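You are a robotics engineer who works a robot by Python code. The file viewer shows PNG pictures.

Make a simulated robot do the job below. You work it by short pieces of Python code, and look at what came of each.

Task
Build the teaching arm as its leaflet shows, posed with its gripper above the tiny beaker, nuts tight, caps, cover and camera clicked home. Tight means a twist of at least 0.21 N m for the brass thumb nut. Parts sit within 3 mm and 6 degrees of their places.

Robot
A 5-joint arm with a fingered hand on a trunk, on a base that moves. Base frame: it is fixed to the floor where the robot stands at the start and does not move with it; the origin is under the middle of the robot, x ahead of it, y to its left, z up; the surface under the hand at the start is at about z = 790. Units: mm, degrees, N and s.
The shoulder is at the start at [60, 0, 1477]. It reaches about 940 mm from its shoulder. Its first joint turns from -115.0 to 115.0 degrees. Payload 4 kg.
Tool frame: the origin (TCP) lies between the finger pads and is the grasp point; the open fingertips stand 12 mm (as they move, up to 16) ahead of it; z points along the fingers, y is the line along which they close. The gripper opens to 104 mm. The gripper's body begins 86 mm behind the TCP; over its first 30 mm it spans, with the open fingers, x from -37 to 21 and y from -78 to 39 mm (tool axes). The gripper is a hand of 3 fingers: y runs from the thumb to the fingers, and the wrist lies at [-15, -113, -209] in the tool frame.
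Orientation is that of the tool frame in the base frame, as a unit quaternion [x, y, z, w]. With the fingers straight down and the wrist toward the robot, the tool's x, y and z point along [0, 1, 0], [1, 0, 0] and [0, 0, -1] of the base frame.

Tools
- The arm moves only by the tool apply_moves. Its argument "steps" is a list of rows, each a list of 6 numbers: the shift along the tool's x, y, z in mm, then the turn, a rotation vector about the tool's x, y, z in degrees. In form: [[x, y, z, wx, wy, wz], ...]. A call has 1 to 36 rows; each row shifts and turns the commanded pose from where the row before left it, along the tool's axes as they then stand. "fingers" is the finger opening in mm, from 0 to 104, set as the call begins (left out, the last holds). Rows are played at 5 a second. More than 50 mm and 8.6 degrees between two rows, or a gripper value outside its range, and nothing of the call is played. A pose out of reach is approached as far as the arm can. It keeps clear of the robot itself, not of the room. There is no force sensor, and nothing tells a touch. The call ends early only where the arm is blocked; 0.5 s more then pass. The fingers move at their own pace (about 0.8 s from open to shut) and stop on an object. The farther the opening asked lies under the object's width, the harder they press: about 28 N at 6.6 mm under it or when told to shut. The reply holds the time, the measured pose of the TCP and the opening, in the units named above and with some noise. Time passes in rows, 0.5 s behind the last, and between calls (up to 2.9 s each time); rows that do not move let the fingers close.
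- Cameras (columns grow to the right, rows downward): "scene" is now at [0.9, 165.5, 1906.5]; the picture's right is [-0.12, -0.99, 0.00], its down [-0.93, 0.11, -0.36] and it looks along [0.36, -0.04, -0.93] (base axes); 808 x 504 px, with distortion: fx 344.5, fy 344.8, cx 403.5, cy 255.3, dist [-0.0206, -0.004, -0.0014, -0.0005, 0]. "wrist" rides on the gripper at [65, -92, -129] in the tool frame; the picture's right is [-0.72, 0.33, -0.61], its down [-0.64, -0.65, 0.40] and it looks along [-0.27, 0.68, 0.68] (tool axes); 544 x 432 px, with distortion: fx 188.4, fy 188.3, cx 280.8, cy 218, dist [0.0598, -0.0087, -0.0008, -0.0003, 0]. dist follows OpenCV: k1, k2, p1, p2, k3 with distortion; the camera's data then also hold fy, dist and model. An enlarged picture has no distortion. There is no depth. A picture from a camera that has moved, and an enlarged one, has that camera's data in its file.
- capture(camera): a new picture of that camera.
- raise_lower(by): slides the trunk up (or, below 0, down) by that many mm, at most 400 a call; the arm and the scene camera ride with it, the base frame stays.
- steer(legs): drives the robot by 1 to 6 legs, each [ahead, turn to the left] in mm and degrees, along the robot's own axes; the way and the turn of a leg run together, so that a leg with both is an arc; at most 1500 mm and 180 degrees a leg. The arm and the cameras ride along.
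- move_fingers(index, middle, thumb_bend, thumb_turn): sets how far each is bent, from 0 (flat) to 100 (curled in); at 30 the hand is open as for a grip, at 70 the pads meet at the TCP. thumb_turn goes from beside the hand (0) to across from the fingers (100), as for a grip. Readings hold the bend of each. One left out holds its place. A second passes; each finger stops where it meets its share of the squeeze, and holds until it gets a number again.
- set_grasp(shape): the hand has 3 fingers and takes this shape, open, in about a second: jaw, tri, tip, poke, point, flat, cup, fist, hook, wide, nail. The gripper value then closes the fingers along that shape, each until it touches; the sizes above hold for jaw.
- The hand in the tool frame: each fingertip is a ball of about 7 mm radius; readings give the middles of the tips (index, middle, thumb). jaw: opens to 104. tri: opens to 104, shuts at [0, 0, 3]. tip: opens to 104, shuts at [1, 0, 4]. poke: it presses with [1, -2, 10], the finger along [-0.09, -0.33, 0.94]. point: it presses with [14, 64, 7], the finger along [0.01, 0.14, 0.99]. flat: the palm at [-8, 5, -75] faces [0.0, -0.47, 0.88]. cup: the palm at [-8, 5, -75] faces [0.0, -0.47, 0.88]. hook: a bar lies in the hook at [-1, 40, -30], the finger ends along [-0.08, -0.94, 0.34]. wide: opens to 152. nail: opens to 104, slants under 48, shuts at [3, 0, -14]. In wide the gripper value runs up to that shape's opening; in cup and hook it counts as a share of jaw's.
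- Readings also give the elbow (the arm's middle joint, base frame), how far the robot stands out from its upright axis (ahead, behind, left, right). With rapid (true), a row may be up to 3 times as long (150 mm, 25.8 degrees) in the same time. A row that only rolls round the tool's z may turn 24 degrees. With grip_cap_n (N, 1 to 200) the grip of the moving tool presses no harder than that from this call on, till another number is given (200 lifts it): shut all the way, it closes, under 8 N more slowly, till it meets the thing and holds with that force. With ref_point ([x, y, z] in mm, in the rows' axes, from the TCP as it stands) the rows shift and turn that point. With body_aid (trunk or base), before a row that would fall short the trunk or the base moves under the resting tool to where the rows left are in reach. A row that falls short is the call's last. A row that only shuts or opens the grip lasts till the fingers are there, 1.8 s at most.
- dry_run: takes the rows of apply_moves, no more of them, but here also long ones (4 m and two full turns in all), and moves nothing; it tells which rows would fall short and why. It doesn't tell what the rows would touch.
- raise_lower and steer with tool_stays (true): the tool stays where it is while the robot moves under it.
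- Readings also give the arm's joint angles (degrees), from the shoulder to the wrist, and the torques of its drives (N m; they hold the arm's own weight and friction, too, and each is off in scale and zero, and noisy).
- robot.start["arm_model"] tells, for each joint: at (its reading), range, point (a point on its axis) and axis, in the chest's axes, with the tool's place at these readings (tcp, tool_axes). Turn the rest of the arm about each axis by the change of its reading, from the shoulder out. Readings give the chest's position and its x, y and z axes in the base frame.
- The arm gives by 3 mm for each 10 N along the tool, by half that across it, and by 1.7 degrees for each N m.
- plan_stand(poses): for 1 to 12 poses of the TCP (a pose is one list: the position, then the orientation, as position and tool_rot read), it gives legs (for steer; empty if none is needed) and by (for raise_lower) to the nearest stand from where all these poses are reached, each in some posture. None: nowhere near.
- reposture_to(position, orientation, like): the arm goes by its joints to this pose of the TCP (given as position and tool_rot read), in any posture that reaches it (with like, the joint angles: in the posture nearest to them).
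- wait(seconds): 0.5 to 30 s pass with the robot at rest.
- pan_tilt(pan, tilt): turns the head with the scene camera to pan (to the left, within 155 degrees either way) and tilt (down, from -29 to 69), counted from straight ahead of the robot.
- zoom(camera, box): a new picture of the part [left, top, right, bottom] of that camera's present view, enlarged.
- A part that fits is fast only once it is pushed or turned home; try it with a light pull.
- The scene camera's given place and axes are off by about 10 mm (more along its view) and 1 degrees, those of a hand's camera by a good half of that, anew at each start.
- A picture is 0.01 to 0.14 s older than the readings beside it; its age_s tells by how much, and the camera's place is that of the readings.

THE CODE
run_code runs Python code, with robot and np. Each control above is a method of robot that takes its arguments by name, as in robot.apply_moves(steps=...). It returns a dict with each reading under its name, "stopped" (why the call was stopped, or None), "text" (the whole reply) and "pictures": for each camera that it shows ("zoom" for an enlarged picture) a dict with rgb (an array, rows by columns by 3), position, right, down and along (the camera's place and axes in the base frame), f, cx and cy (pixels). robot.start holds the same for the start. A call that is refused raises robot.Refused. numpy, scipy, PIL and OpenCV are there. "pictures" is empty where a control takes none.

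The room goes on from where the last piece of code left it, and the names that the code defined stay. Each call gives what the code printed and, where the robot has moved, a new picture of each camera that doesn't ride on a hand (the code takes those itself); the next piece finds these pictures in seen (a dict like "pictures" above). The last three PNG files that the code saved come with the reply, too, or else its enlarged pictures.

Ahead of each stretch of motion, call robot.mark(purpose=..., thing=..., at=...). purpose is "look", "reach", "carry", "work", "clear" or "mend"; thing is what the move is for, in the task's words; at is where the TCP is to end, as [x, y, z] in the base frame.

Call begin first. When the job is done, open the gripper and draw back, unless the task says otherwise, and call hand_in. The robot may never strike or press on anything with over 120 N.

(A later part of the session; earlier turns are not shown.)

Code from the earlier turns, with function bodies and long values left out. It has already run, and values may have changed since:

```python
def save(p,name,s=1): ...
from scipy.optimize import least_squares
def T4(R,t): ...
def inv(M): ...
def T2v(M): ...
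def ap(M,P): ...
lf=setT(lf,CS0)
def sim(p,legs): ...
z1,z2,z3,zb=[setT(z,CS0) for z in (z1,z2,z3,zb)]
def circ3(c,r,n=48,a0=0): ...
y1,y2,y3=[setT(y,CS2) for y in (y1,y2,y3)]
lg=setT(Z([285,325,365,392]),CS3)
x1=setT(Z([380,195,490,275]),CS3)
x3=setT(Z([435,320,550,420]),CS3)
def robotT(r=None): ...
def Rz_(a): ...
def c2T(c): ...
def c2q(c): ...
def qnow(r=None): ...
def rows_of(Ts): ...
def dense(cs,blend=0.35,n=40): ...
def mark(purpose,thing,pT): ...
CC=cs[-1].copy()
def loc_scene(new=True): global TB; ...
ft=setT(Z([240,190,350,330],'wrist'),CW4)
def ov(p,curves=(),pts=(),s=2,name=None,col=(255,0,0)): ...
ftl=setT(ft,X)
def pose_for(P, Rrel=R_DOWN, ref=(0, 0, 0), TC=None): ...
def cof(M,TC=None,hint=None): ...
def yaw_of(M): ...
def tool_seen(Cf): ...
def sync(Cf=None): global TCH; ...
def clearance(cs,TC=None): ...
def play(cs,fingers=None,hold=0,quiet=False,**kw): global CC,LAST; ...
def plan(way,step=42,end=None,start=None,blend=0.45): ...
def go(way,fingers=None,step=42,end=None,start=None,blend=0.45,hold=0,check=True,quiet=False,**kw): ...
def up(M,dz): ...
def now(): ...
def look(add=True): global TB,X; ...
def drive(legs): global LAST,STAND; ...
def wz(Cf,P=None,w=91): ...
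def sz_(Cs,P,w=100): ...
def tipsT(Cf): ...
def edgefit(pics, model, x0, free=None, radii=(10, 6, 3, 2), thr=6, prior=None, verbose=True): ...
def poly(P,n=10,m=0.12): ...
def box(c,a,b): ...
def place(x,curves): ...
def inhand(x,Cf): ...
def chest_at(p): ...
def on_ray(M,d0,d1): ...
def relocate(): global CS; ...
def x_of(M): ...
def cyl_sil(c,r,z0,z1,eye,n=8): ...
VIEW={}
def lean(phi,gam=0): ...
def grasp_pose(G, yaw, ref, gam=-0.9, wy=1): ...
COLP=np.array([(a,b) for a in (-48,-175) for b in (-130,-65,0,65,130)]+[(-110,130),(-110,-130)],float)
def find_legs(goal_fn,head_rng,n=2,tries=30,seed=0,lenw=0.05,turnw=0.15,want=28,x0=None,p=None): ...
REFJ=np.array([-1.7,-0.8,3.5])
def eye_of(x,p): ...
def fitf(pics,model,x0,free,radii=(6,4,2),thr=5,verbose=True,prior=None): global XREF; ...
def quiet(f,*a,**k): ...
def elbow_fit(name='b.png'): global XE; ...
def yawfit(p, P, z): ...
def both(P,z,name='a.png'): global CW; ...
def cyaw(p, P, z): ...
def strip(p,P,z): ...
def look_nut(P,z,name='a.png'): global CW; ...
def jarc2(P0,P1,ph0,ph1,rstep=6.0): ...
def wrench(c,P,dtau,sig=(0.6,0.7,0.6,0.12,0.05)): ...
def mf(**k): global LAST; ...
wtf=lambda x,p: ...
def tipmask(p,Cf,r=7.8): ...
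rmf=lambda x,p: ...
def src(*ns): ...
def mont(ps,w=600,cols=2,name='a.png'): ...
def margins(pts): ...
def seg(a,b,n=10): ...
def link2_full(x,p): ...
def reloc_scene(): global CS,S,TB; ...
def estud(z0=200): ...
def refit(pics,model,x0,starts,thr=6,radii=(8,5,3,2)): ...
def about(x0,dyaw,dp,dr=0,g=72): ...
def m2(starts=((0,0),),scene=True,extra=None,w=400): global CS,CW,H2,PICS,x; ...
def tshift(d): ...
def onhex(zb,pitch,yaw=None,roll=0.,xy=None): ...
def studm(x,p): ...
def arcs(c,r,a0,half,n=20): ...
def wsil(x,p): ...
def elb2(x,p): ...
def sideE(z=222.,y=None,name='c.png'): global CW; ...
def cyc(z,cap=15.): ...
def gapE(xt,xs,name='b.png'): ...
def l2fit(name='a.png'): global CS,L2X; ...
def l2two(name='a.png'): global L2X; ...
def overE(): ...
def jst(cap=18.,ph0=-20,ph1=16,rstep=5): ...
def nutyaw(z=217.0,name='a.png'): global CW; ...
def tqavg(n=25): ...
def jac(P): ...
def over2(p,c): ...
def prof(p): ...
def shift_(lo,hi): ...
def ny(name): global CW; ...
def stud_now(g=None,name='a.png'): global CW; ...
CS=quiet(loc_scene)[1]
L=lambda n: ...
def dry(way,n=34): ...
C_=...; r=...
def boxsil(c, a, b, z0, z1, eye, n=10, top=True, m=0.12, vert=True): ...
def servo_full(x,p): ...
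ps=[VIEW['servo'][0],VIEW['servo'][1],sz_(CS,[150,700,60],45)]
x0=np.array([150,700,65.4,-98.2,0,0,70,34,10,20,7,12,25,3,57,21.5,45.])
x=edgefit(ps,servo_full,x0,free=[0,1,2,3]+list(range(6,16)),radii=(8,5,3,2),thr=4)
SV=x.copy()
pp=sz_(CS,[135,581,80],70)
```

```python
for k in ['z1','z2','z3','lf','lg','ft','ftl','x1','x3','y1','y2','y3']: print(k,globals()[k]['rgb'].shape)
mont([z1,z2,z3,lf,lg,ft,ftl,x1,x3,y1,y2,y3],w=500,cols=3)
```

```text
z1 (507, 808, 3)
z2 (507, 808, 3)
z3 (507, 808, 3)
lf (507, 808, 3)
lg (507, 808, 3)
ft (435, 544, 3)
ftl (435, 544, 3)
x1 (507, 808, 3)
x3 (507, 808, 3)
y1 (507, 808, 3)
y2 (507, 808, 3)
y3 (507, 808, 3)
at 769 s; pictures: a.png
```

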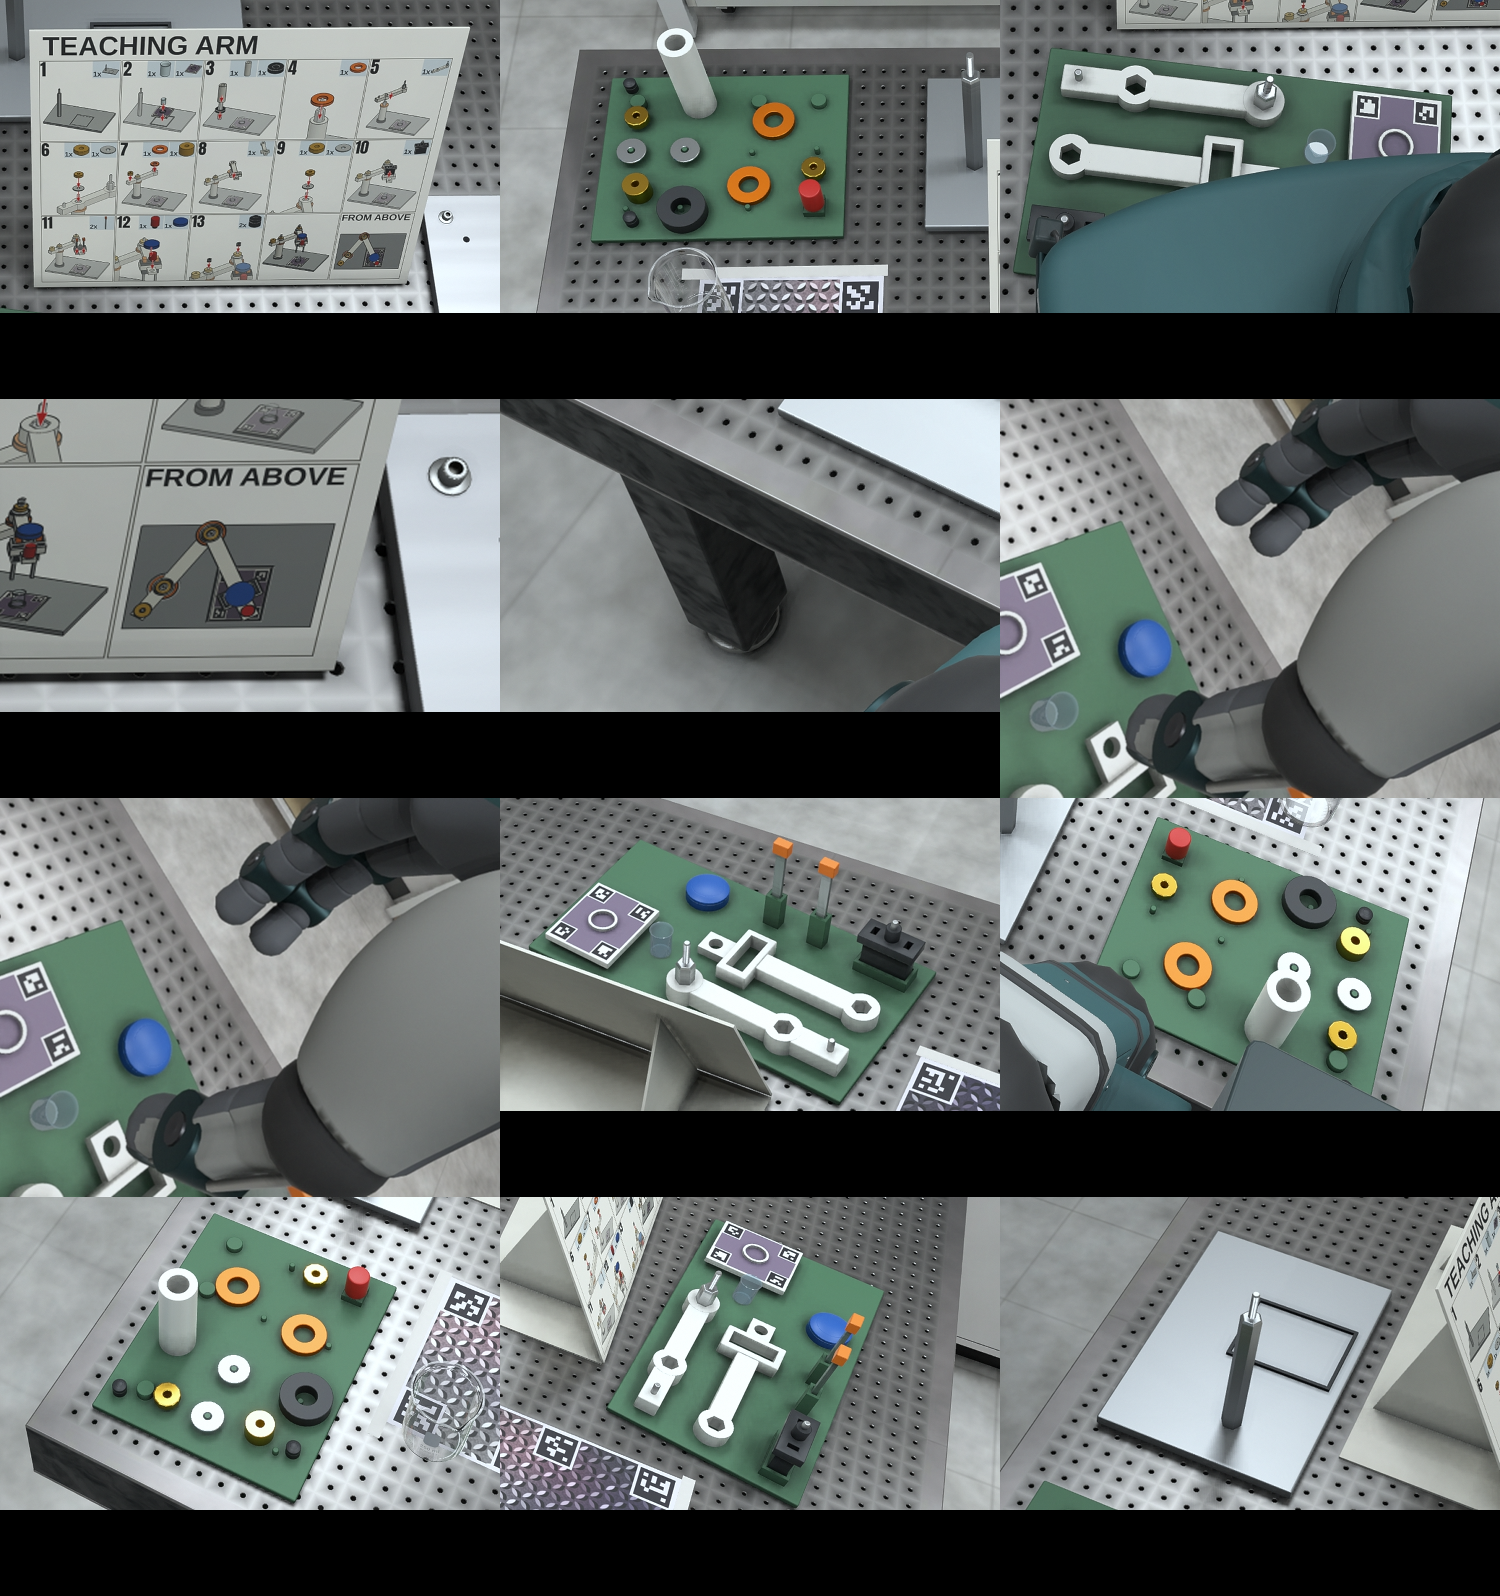

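```python
save(z1['rgb'][220:480,30:720],'a.png',2.3)
mont(VIEW['servo']+VIEW['pins']+VIEW['pinsS']+VIEW['cover'][:1],w=750,cols=2,name='b.png')
for k in ['servo','pins','pinsS','cover','S_cam']:
    for p in VIEW[k]: print(k,np.round(p['position']),p['rgb'].shape,round(p['f']))
```

```text
servo [478. 439. 465.] (435, 544, 3) 1030
servo [472. 490. 474.] (435, 544, 3) 1713
pins [478. 439. 465.] (435, 544, 3) 794
pins [472. 490. 474.] (435, 544, 3) 1469
pinsS [1129.  554. 1118.] (507, 808, 3) 3953
cover [499. 453. 461.] (435, 544, 3) 1135
cover [472. 490. 474.] (435, 544, 3) 1735
S_cam [1170. 1074. 1119.] (507, 808, 3) 4634
at 769 s; pictures: a.png, b.png
```

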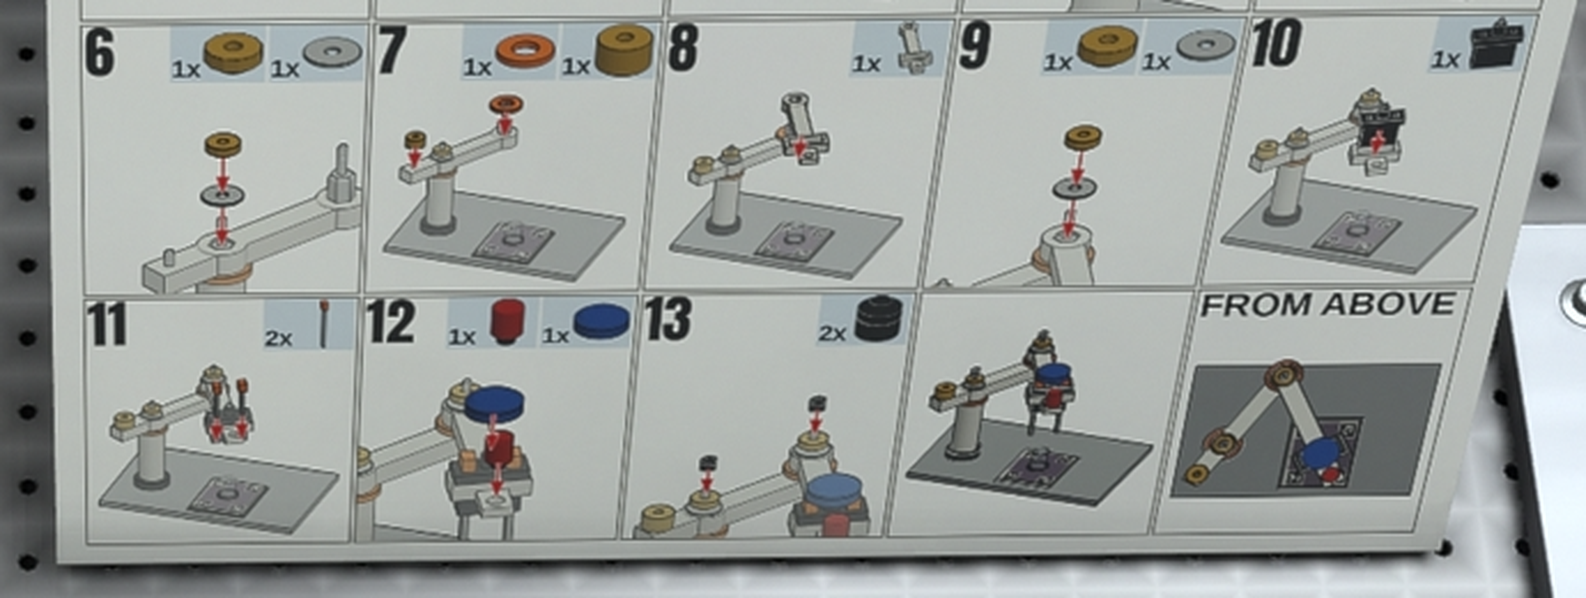

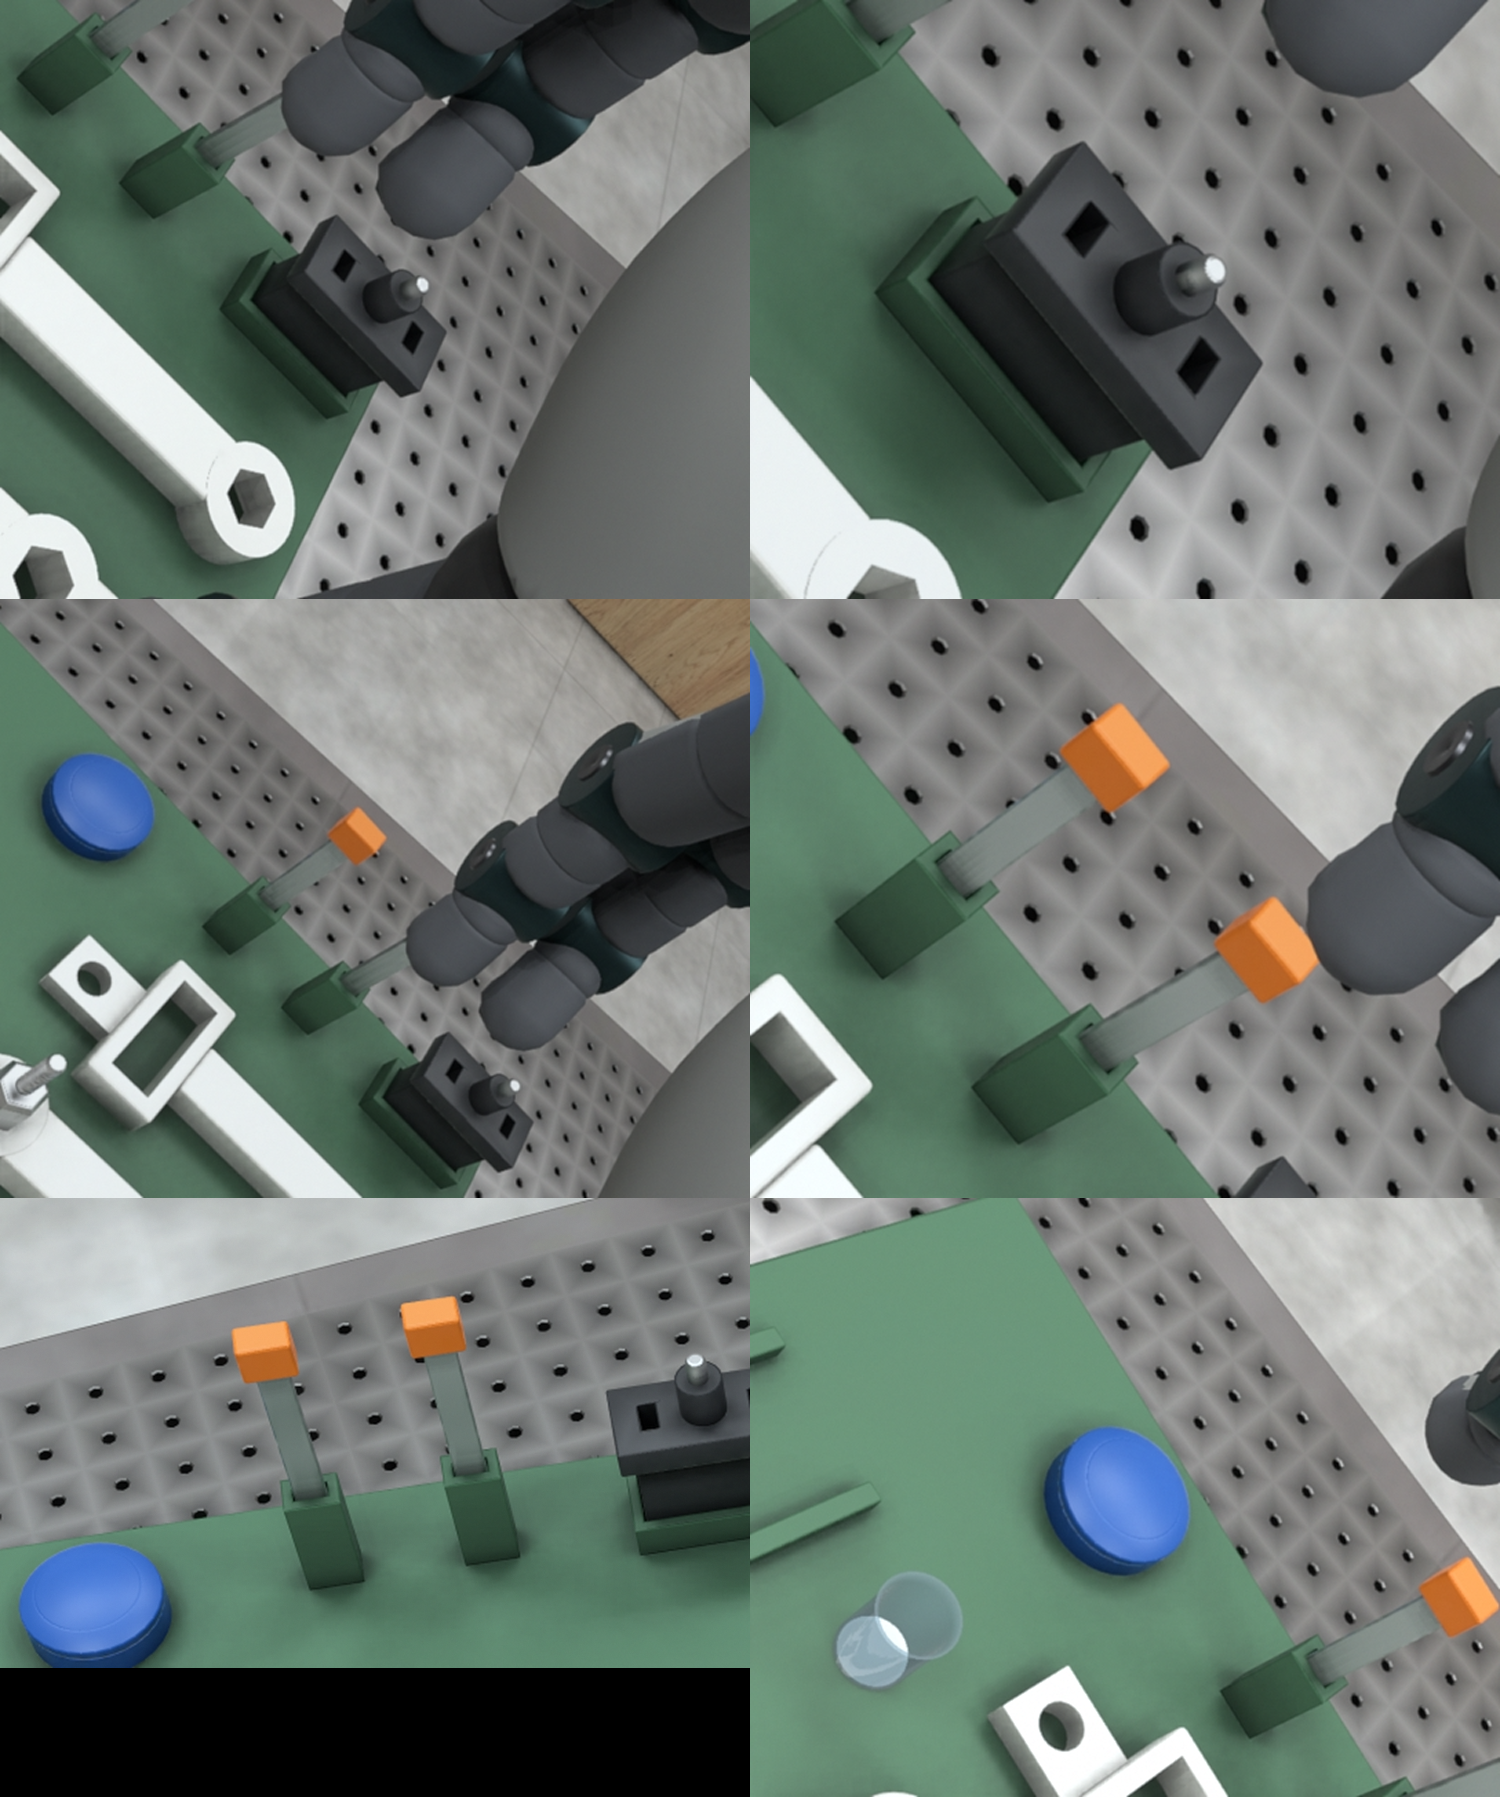

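```python
print(COLP)
def pin_full(x,p,lo=None):
    # origin: head top centre; x along the wide side
    ha,hb,ht,sa,sb,s1=x[6:12]; eye=eye_of(x,p)
    cv=boxsil([0,0],ha,hb,-ht,0,eye,n=6,m=0.2)+boxsil([0,0],sa,sb,-s1,-ht-12,eye,top=False,n=16,m=0.02)
    return place(x[:6],cv)
pcs=VIEW['pins'][1:]+VIEW['pinsS']
PIN=[]
for P in [(130.3,551.6,136.3),(139.3,611.2,136.7)]:
    x0=np.r_[P,-98,0,0,20,12,14,12,6,78]
    x=fitf(pcs+([VIEW['pins'][0]] if P[1]<600 else []),pin_full,x0,[0,1,2,3,4,5,6,7,8,9,10],radii=(10,6,4,2),prior=[5,5,5,5,3,3,3,3,3,2,2,1]); PIN.append(x)
mont([ov(p,pin_full(PIN[0],p)+pin_full(PIN[1],p),s=2) for p in pcs],w=1000,cols=1)
```

```text
[[ -48. -130.]
 [ -48.  -65.]
 [ -48.    0.]
 [ -48.   65.]
 [ -48.  130.]
 [-175. -130.]
 [-175.  -65.]
 [-175.    0.]
 [-175.   65.]
 [-175.  130.]
 [-110.  130.]
 [-110. -130.]]
fit [129.37 551.7  134.89 -98.91   2.16   0.3   19.53  11.79  15.11  10.65  11.89  78.  ] inl 194 / 204 sd [0.29 0.04 0.3  0.32 0.45 0.06 0.06 0.44 0.41 0.1  0.81]
fit [138.03 611.01 135.1  -98.33   0.36   0.1   19.52  11.48  15.45  11.82   5.17  78.  ] inl 139 / 136 sd [0.23 0.05 0.28 0.4  0.33 0.05 0.06 0.38 0.37 0.12 0.75]
at 769 s; pictures: a.png
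```

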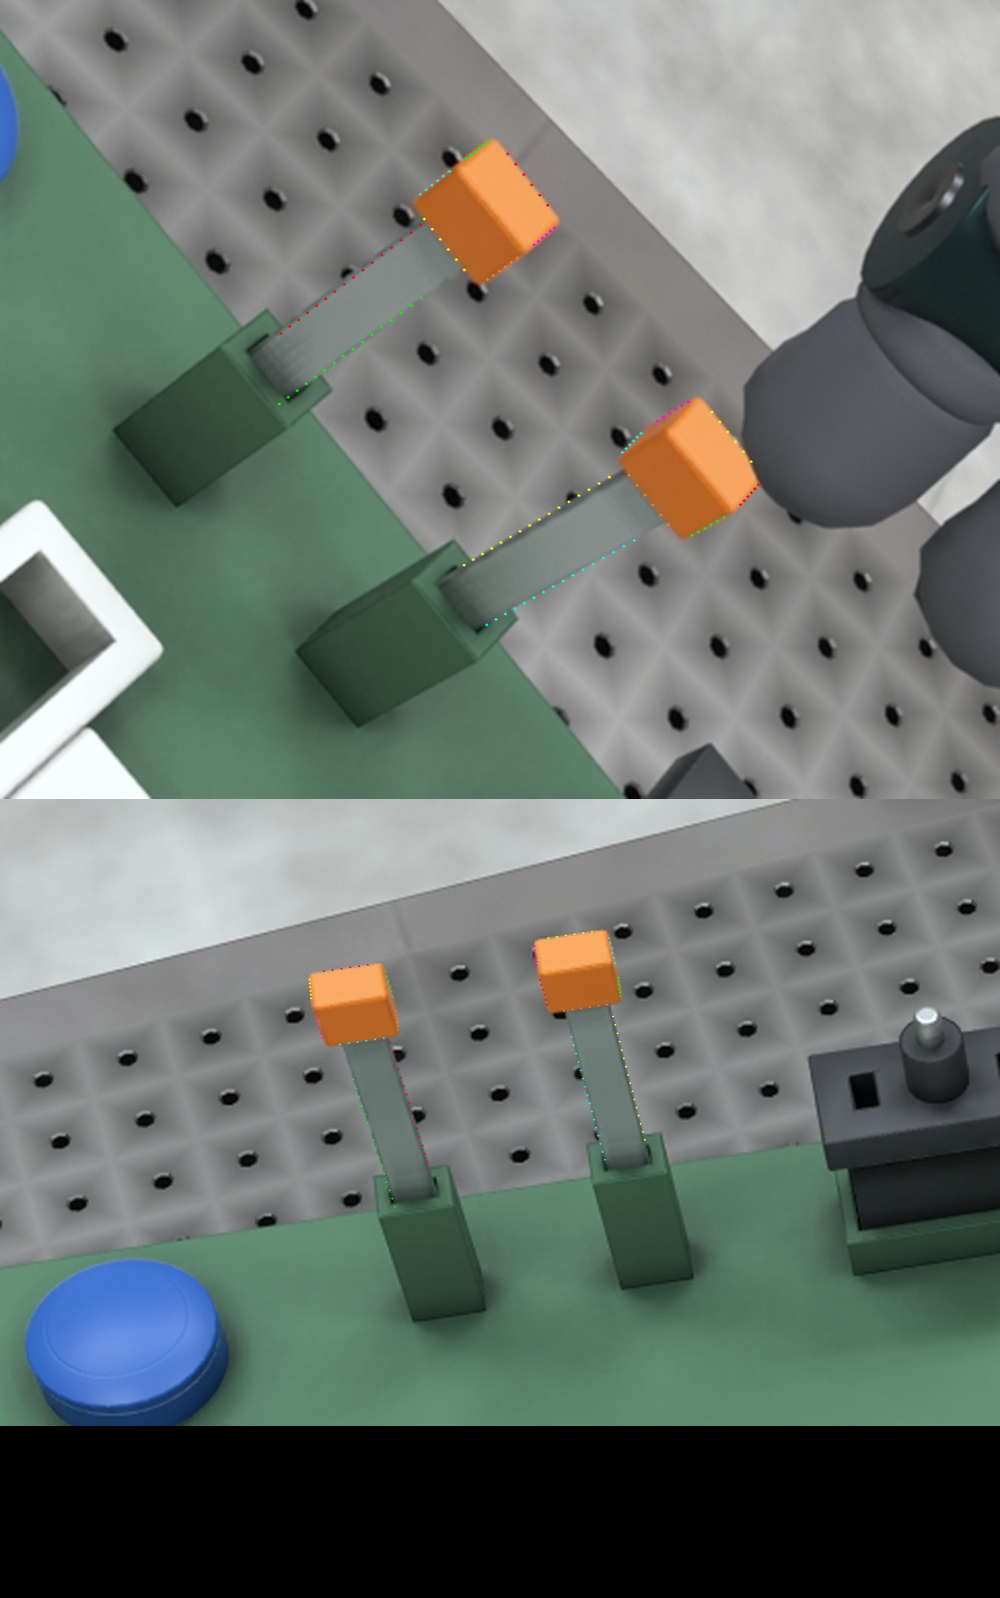

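```python
print(robotT(),CC,now()[:3,3])
legs=find_legs(lambda sh,h:[max(0,sh[0]-868),max(0,abs(sh[1]-555)-15)],(180,208),n=2,want=25)
pe=sim(robotT(),legs)[-1]; TCn=chest_at(pe); TCn[2,3]-=150
Gs=np.r_[SV[:2],SV[2]-5]
s=least_squares(lambda v:[(yaw_of(pose_for(Gs,lean(v[0],-0.9),REFJ,TCn))-171.95+180)%360-180],[0.]); Mg=pose_for(Gs,lean(s.x[0],-0.9),REFJ,TCn); c=cof(Mg,TCn); print('lean',s.x,c,c2q(c),np.hypot(c[1],c[2]),clearance([c],TCn))
Hs=inv(Mg)@T4(Rz_(-98.05),SV[:3]); Mq=T4(Rz_(-60),[669.5,531,212.4])@inv(Hs)
l2=find_legs(on_ray(Mq,300,420),(190,220),n=2,want=24,p=pe); pq=sim(pe,l2)[-1]; TCq=chest_at(pq); TCq[2,3]-=150
for dz in (0,60,150): c=cof(up(Mq,dz),TCq); print(c,c2q(c))
```

```text
[1202.23  716.48  159.81] [  18.   335.  -128.   142.2    0. ] [697.27 734.02 363.18]
legs [[109.3, 53.9], [206.0, -5.7]] ({'leg': 38, 'column': 26, 'bench': 80}, array([920.97, 598.3 , 208.06])) miss [0.02 0.07]
lean [-2.37] [ -39.19  613.36 -276.22  142.04   -3.85] [39.19 92.09 43.34  6.61 -3.85] 672.690322378817 {'pins': (55, 'palm')}
legs [[-164.1, 22.9], [-133.8, -11.0]] ({'leg': 23, 'column': 31, 'bench': 137}, array([1140.3 ,  797.32,  220.01])) miss [0.12 0.  ]
[ -13.11  366.3  -130.1   142.04   -3.87] [ 13.11  45.23 124.66 -27.85  -3.87]
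[-13.11 366.3  -70.1  142.04  -3.87] [ 13.11  34.85 127.75 -20.57  -3.87]
[-13.11 366.3   19.9  142.04  -3.87] [ 13.11  20.27 128.94  -7.17  -3.87]
at 769 s; pictures: none, as the robot has not moved
```

```python
CS=quiet(loc_scene)[1]
VIEW['pre10']=[sz_(CS,[799.9,607.2,215],30),sz_(CS,[686.25,670.4,188],30),sz_(CS,[690,550,200],80)]
mont(VIEW['pre10'],w=750,name='b.png')
mark('reach','servo',Gs)
drive(legs); quiet(relocate); print(robotT(),now()[:3,3])
```

```text
t 772.9 None {} [ 913.6   600.38 -153.2 ]
robot [ 912.29  600.92 -153.2 ] res [[ 0.02 -0.   -0.02 -0.24  0.81 -0.4 ]
 [-0.03 -0.13  0.06  0.85 -0.46 -0.53]]
[ 912.29  600.92 -153.2 ] [553.36 244.15 359.27]
at 773 s; pictures: scene, b.png
```

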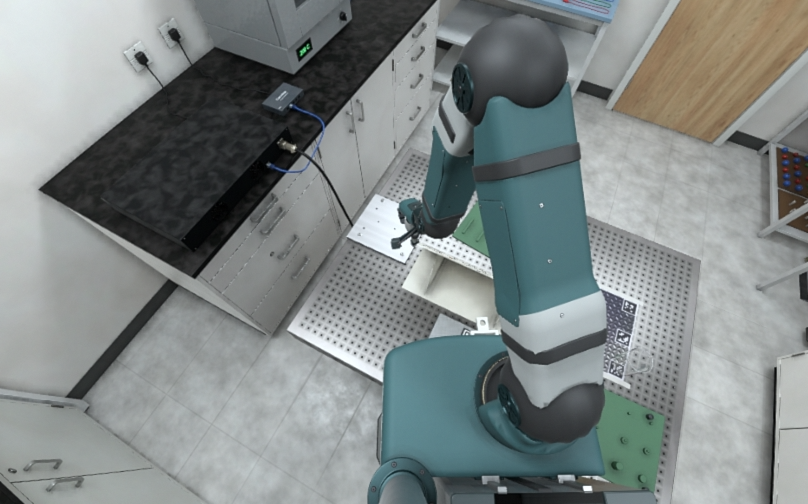

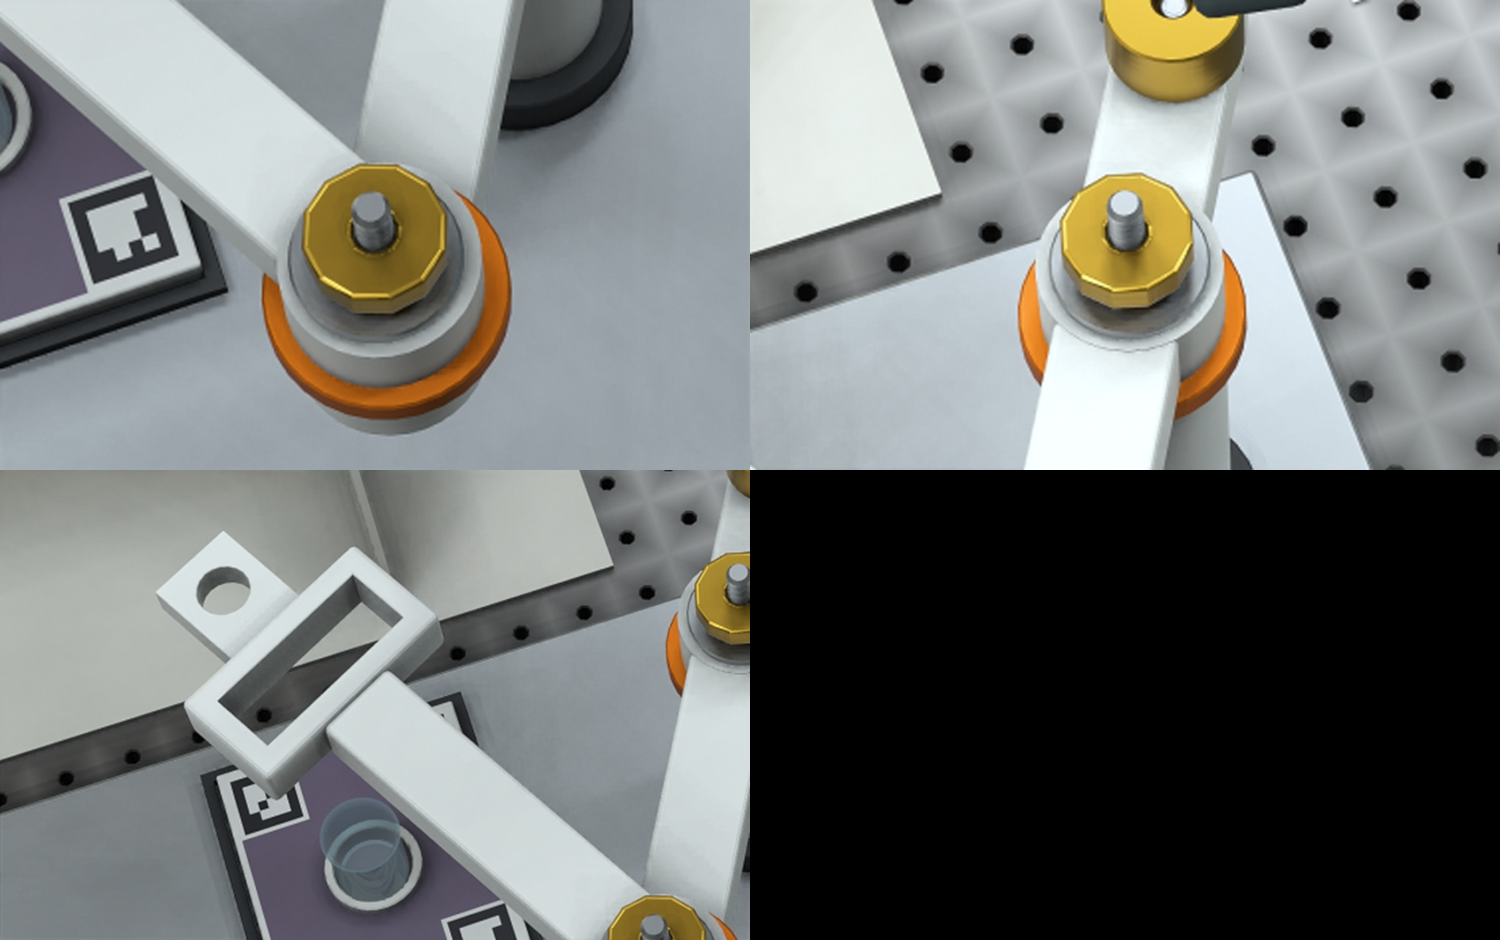

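```python
Mh=grasp_pose(Gs+[0,0,150+45],171.95,REFJ); ch=cof(Mh); print(ch,c2q(ch))
mid=np.array([-8,500,-135,142.2,0.]); print((TCH@c2T(mid))[:3,3])
cs=plan([mid,ch],step=48); print(clearance(cs),len(cs))
TCl=TCH.copy(); TCl[2,3]-=150; print(clearance([ch],TCl))
go([mid,ch],fingers=54,step=48)
LAST=robot.raise_lower(by=-150); print(LAST['stopped'],LAST['clock'],LAST['chest position']); sync(); W,CW=look(); print(now()[:3,3],robotT())
pv=wz(CW,SV[:3],110); pv['mask']=tipmask(pv,CW); ov(pv,servo_full(SV,pv),name='a.png')
```

```text
lean -2.3
[ -37.79  607.93 -227.32  142.04   -3.68] [37.79 82.1  55.54  4.4  -3.68]
[284.37 360.   352.27]
{} 16
{'pins': (69, 'palm')}
clear {}
t 776.3 rows 15 gap 54.3 dq [ 0.01 -2.    2.56 -0.   -0.42] tq [  0.27 -16.7   -5.75  -0.67   0.1 ] tips [[5.9, 33.3, 4.1], [-10.5, 33.8, 3.5], [-0.8, -34.7, 3.2]]
None 778.6 [1018.4, 28.0, 1327.6]
grid 146 of 212 rms mm 0.15
shift [-0.84  0.86] score 1.37 cam moved by [-0.7   1.19  0.09] [-0.01  0.02 -0.02] span [ -0.  406.4] [ 254. 1143.]
sync shift [ 5.13 -0.9   5.84] rot [ 0.31 -0.54  0.29]
[150.26 700.29 109.9 ] [ 912.11  603.2  -153.17]
at 779 s; pictures: scene, a.png
```

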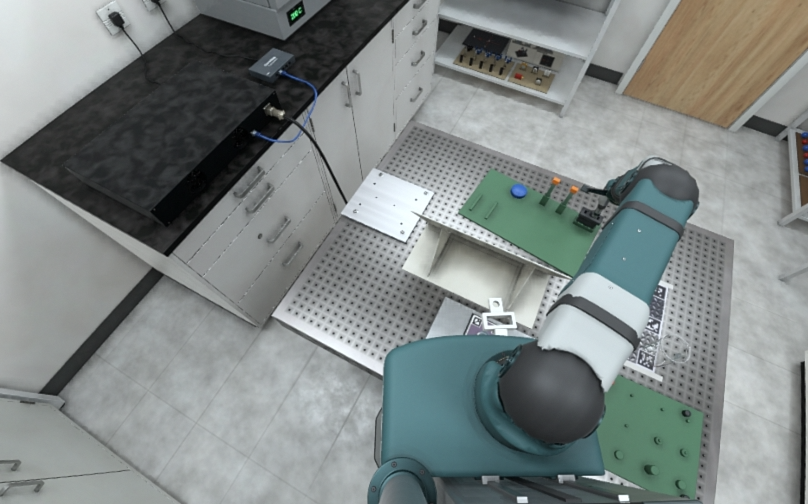

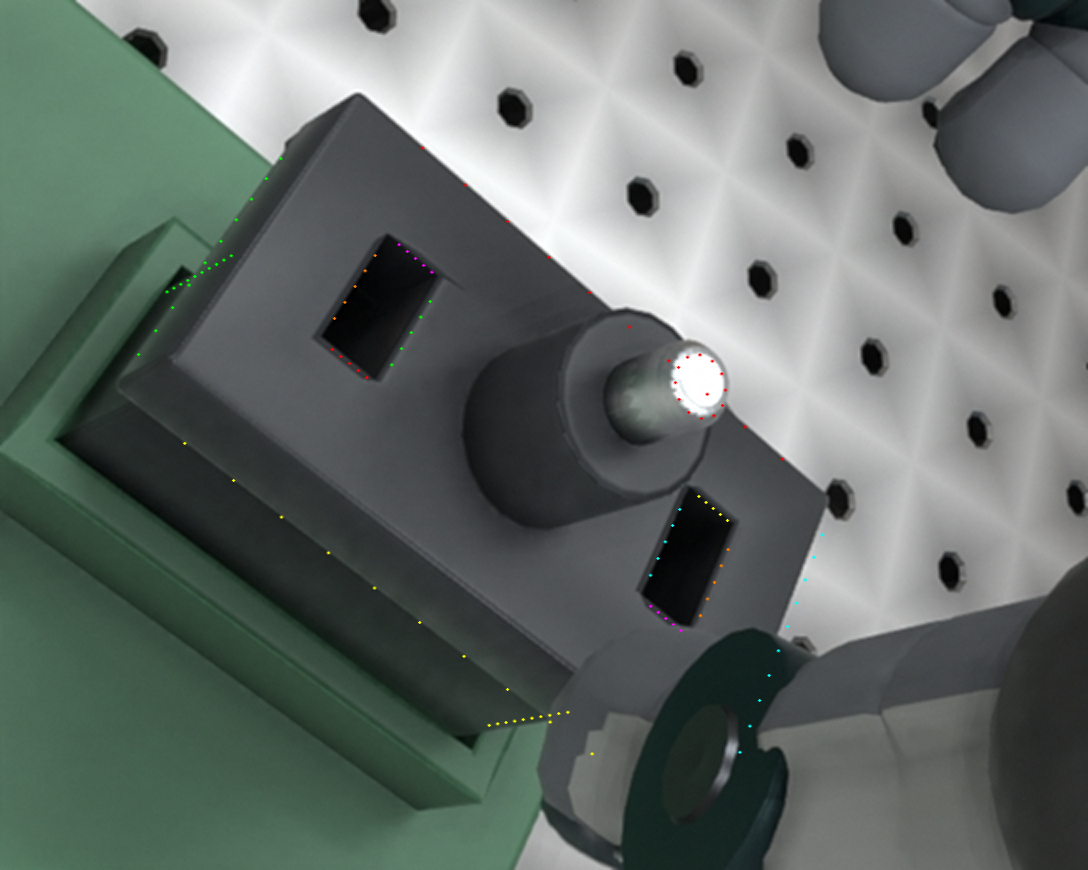

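```python
print(qnow()-c2q(CC), x_of(inv(now())@tool_seen(CW)))
CS=quiet(loc_scene)[1]; ps=sz_(CS,SV[:3]-[0,0,10],50); VIEW['servo2']=[pv,ps]
def servo_top(x,p):
    a,b,t,hx,ha,hb,zs,rs=x[6:14]; eye=eye_of(x,p); rb,zb=x[17:19]
    cv=boxsil([0,0],a,b,-t,0,eye,vert=False)+poly(box([hx,0,0],ha,hb),5,0.2)+poly(box([-hx,0,0],ha,hb),5,0.2)+[circ3([0,0,zs],rs,12)]
    cv+=cyl_sil([0,0],rb,2,zb-2,eye,6)
    return place(x[:6],cv)
x0=np.r_[SV,9,15]
xs=fitf([pv,ps,VIEW['servo'][1]],servo_top,x0,[0,1,2,3,6,7,8,9,10,11,12,13,17],radii=(6,4,2)); 
ov(pv,servo_top(xs,pv),name='a.png'); ov(ps,servo_top(xs,ps),s=1.5,name='b.png')
```

```text
[ 0.11 -1.8   2.36 -0.1  -0.42] [-0.    0.    0.   -0.32  0.49 -0.38]
fit [150.1  700.31  65.84 -97.95   0.     0.    69.57  32.65  12.51  21.01   7.18  12.78  25.09   2.88  59.75  16.76  45.     8.82  15.  ] inl 255 / 312 sd [0.05 0.03 0.07 0.05 0.06 0.09 0.09 0.02 0.05 0.05 0.08 0.04 0.04]
at 779 s; pictures: a.png, b.png
```

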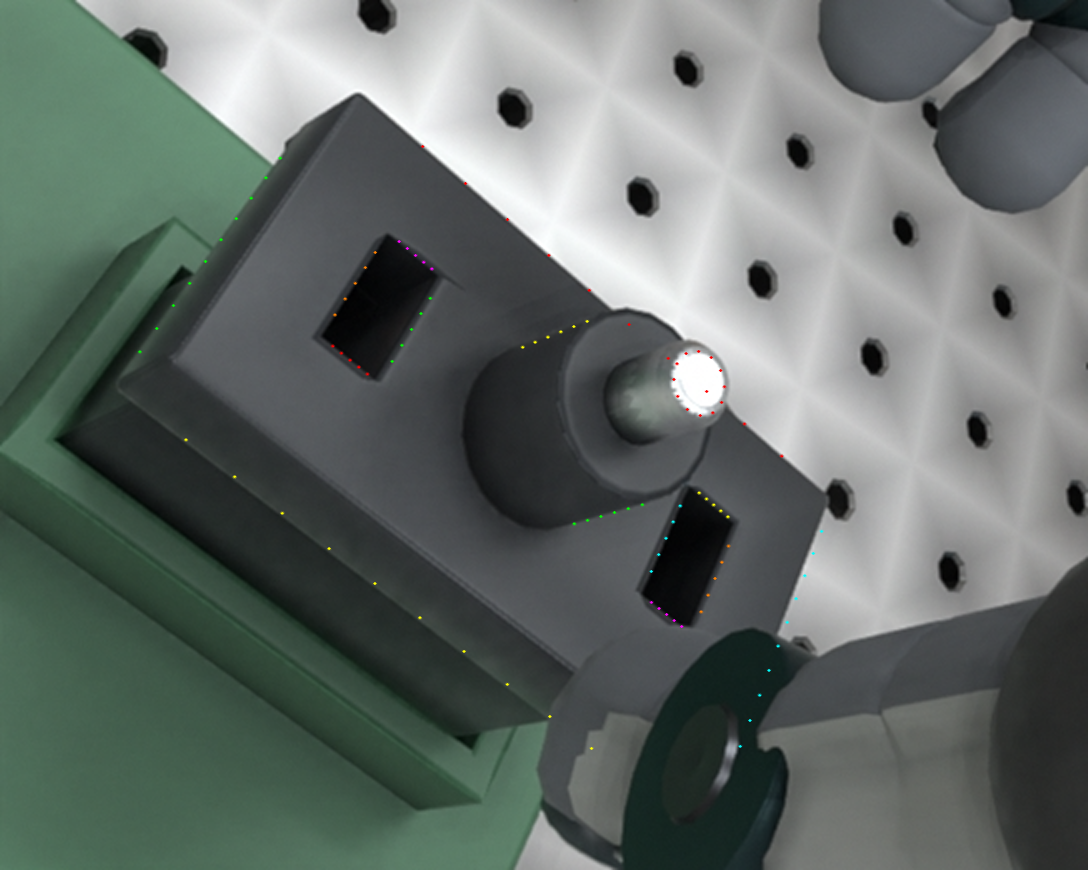

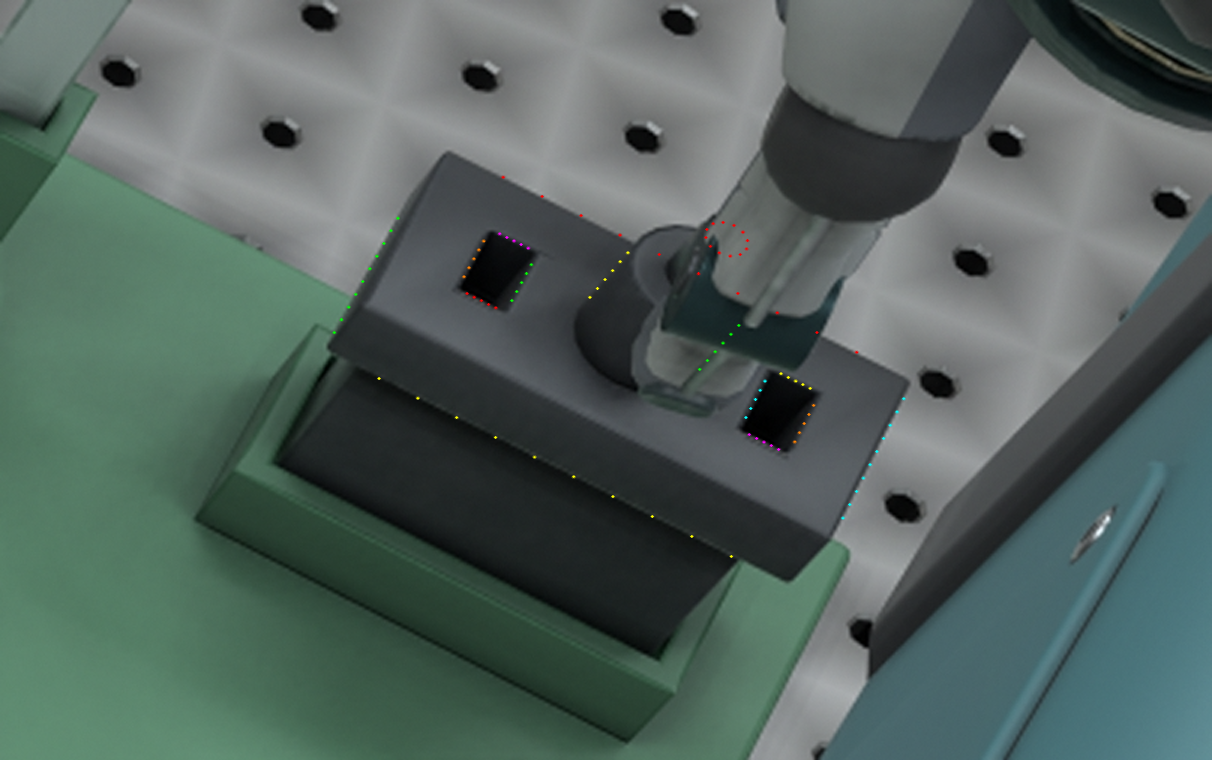

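```python
SV2=xs.copy(); Gs=np.r_[xs[:2],xs[2]-5.5]
Mg=grasp_pose(Gs,172.05+0.3,REFJ); print(cof(Mg),c2q(cof(Mg)))
mark('reach','servo',Gs)
go([Mg],step=16,end=8)
W,CW=look(False); print('tips',tipsT(CW)); print('ref',ap(tool_seen(CW),REFJ)-Gs,yaw_of(tool_seen(CW)))
pv=wz(CW,SV[:3],130); ov(pv,servo_top(xs,pv),name='a.png')
```

```text
lean -2.4
[ -37.63  608.78 -273.43  142.03   -3.94] [37.63 90.44 46.45  5.14 -3.94]
clear {'pins': (55, 'palm')}
t 780.0 rows 4 gap 54.3 dq [-0.03 -1.94  2.95 -0.34 -0.26] tq [ -0.14 -16.49  -5.13  -0.81   0.08] tips [[5.9, 33.3, 4.1], [-10.5, 33.8, 3.5], [-0.8, -34.7, 3.2]]
grid 108 of 168 rms mm 0.19
shift [1.61 0.02] score 1.25 cam moved by [ 0.63  0.2  -0.79] [ 0.1  -0.07 -0.07] span [  0.  457.2] [ 228.6 1066.8]
sync shift [ 5.86 -2.25  3.9 ] rot [ 0.13 -0.75  0.22]
tips [[115.98 695.87  57.57]
 [117.6  712.15  58.92]
 [184.27 693.68  58.57]]
ref [ 0.67 -1.35 -1.92] 172.57674045211576
at 780 s; pictures: scene, a.png
```

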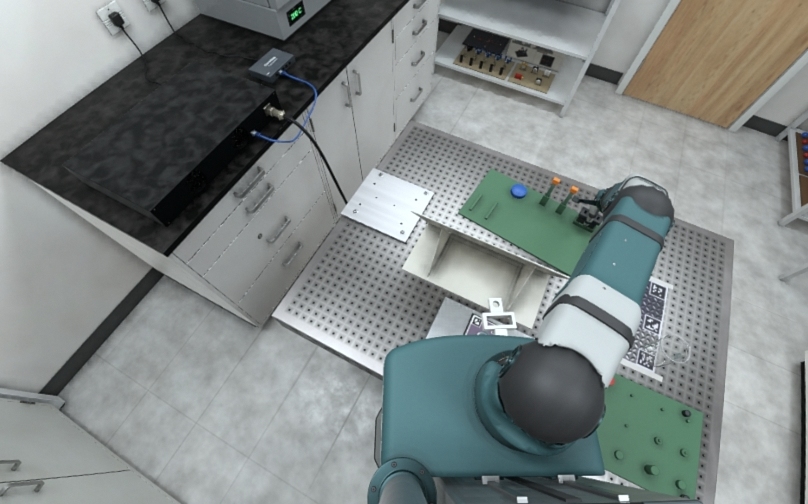

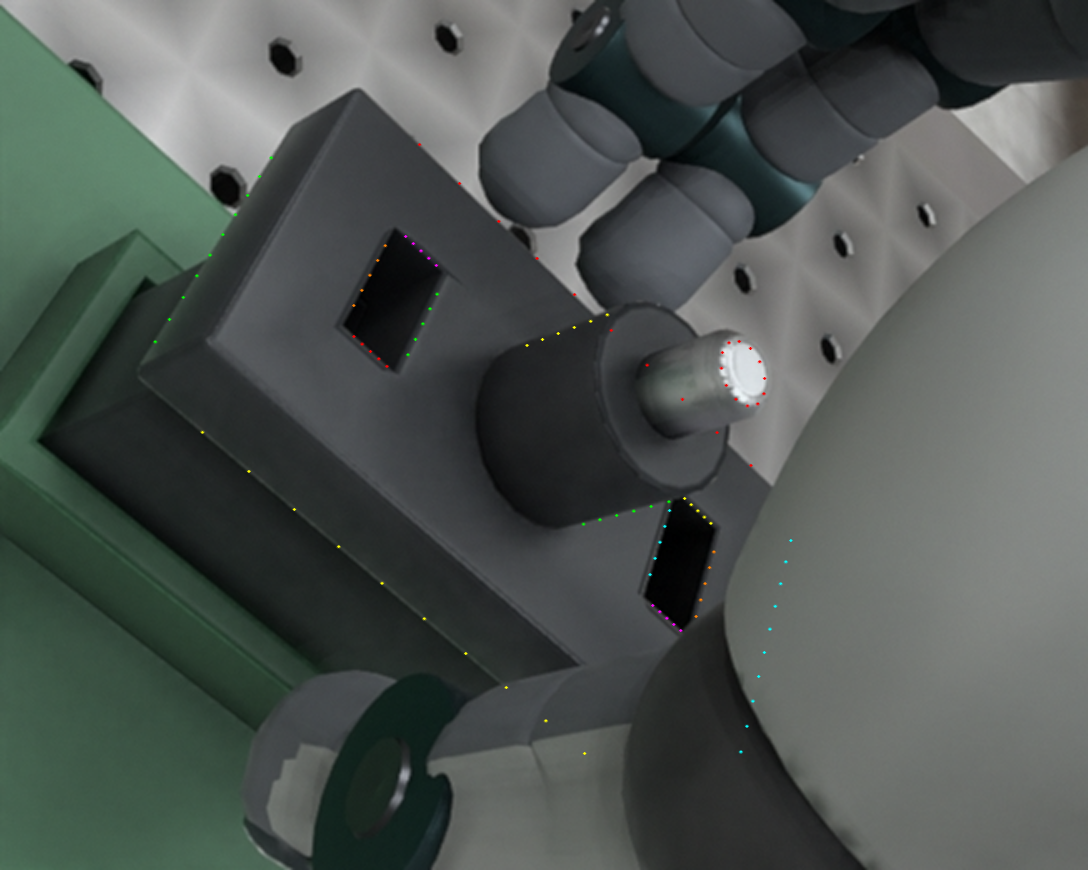

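```python
play([CC,cof(tshift(Gs-ap(tool_seen(CW),REFJ)))],fingers=0,hold=3,grip_cap_n=20.0)
W,CW=look(False); print('tips',tipsT(CW))
pv=wz(CW,SV[:3],130); pv['mask']=tipmask(pv,CW); x=fitf([pv],servo_top,xs,range(6),radii=(8,5,3,2),thr=4); ov(pv,servo_top(x,pv),name='a.png'); Hs=inhand(x,CW); print(x_of(Hs))
```

```text
t 781.3 rows 4 gap 30.7 dq [-0.02 -1.96  2.96 -0.33 -0.36] tq [ -0.22 -15.98  -5.06  -0.57   0.1 ] tips [[6.1, 20.5, 3.8], [-11.1, 20.8, 4.0], [0.5, -25.2, 2.9]]
grid 112 of 170 rms mm 0.17
shift [ 0.53 -1.1 ] score 1.34 cam moved by [ 0.92 -1.33  0.64] [-0.04  0.   -0.05] span [ -0.  457.2] [ 228.6 1066.8]
sync shift [ 5.62 -2.23  4.63] rot [ 0.18 -0.72  0.28]
tips [[127.73 695.38  60.48]
 [129.66 712.46  61.09]
 [173.77 694.95  61.47]]
fit [151.5  700.11  66.09 -98.44  -0.75   0.17  69.57  32.65  12.51  21.01   7.18  12.78  25.09   2.88  59.75  16.76  45.     8.82  15.  ] inl 64 / 104 sd [0.08 0.08 0.12 0.15 0.15 0.14]
[  -1.93   -2.44   -1.53 -179.      0.5   177.48]
at 781 s; pictures: scene, a.png
```

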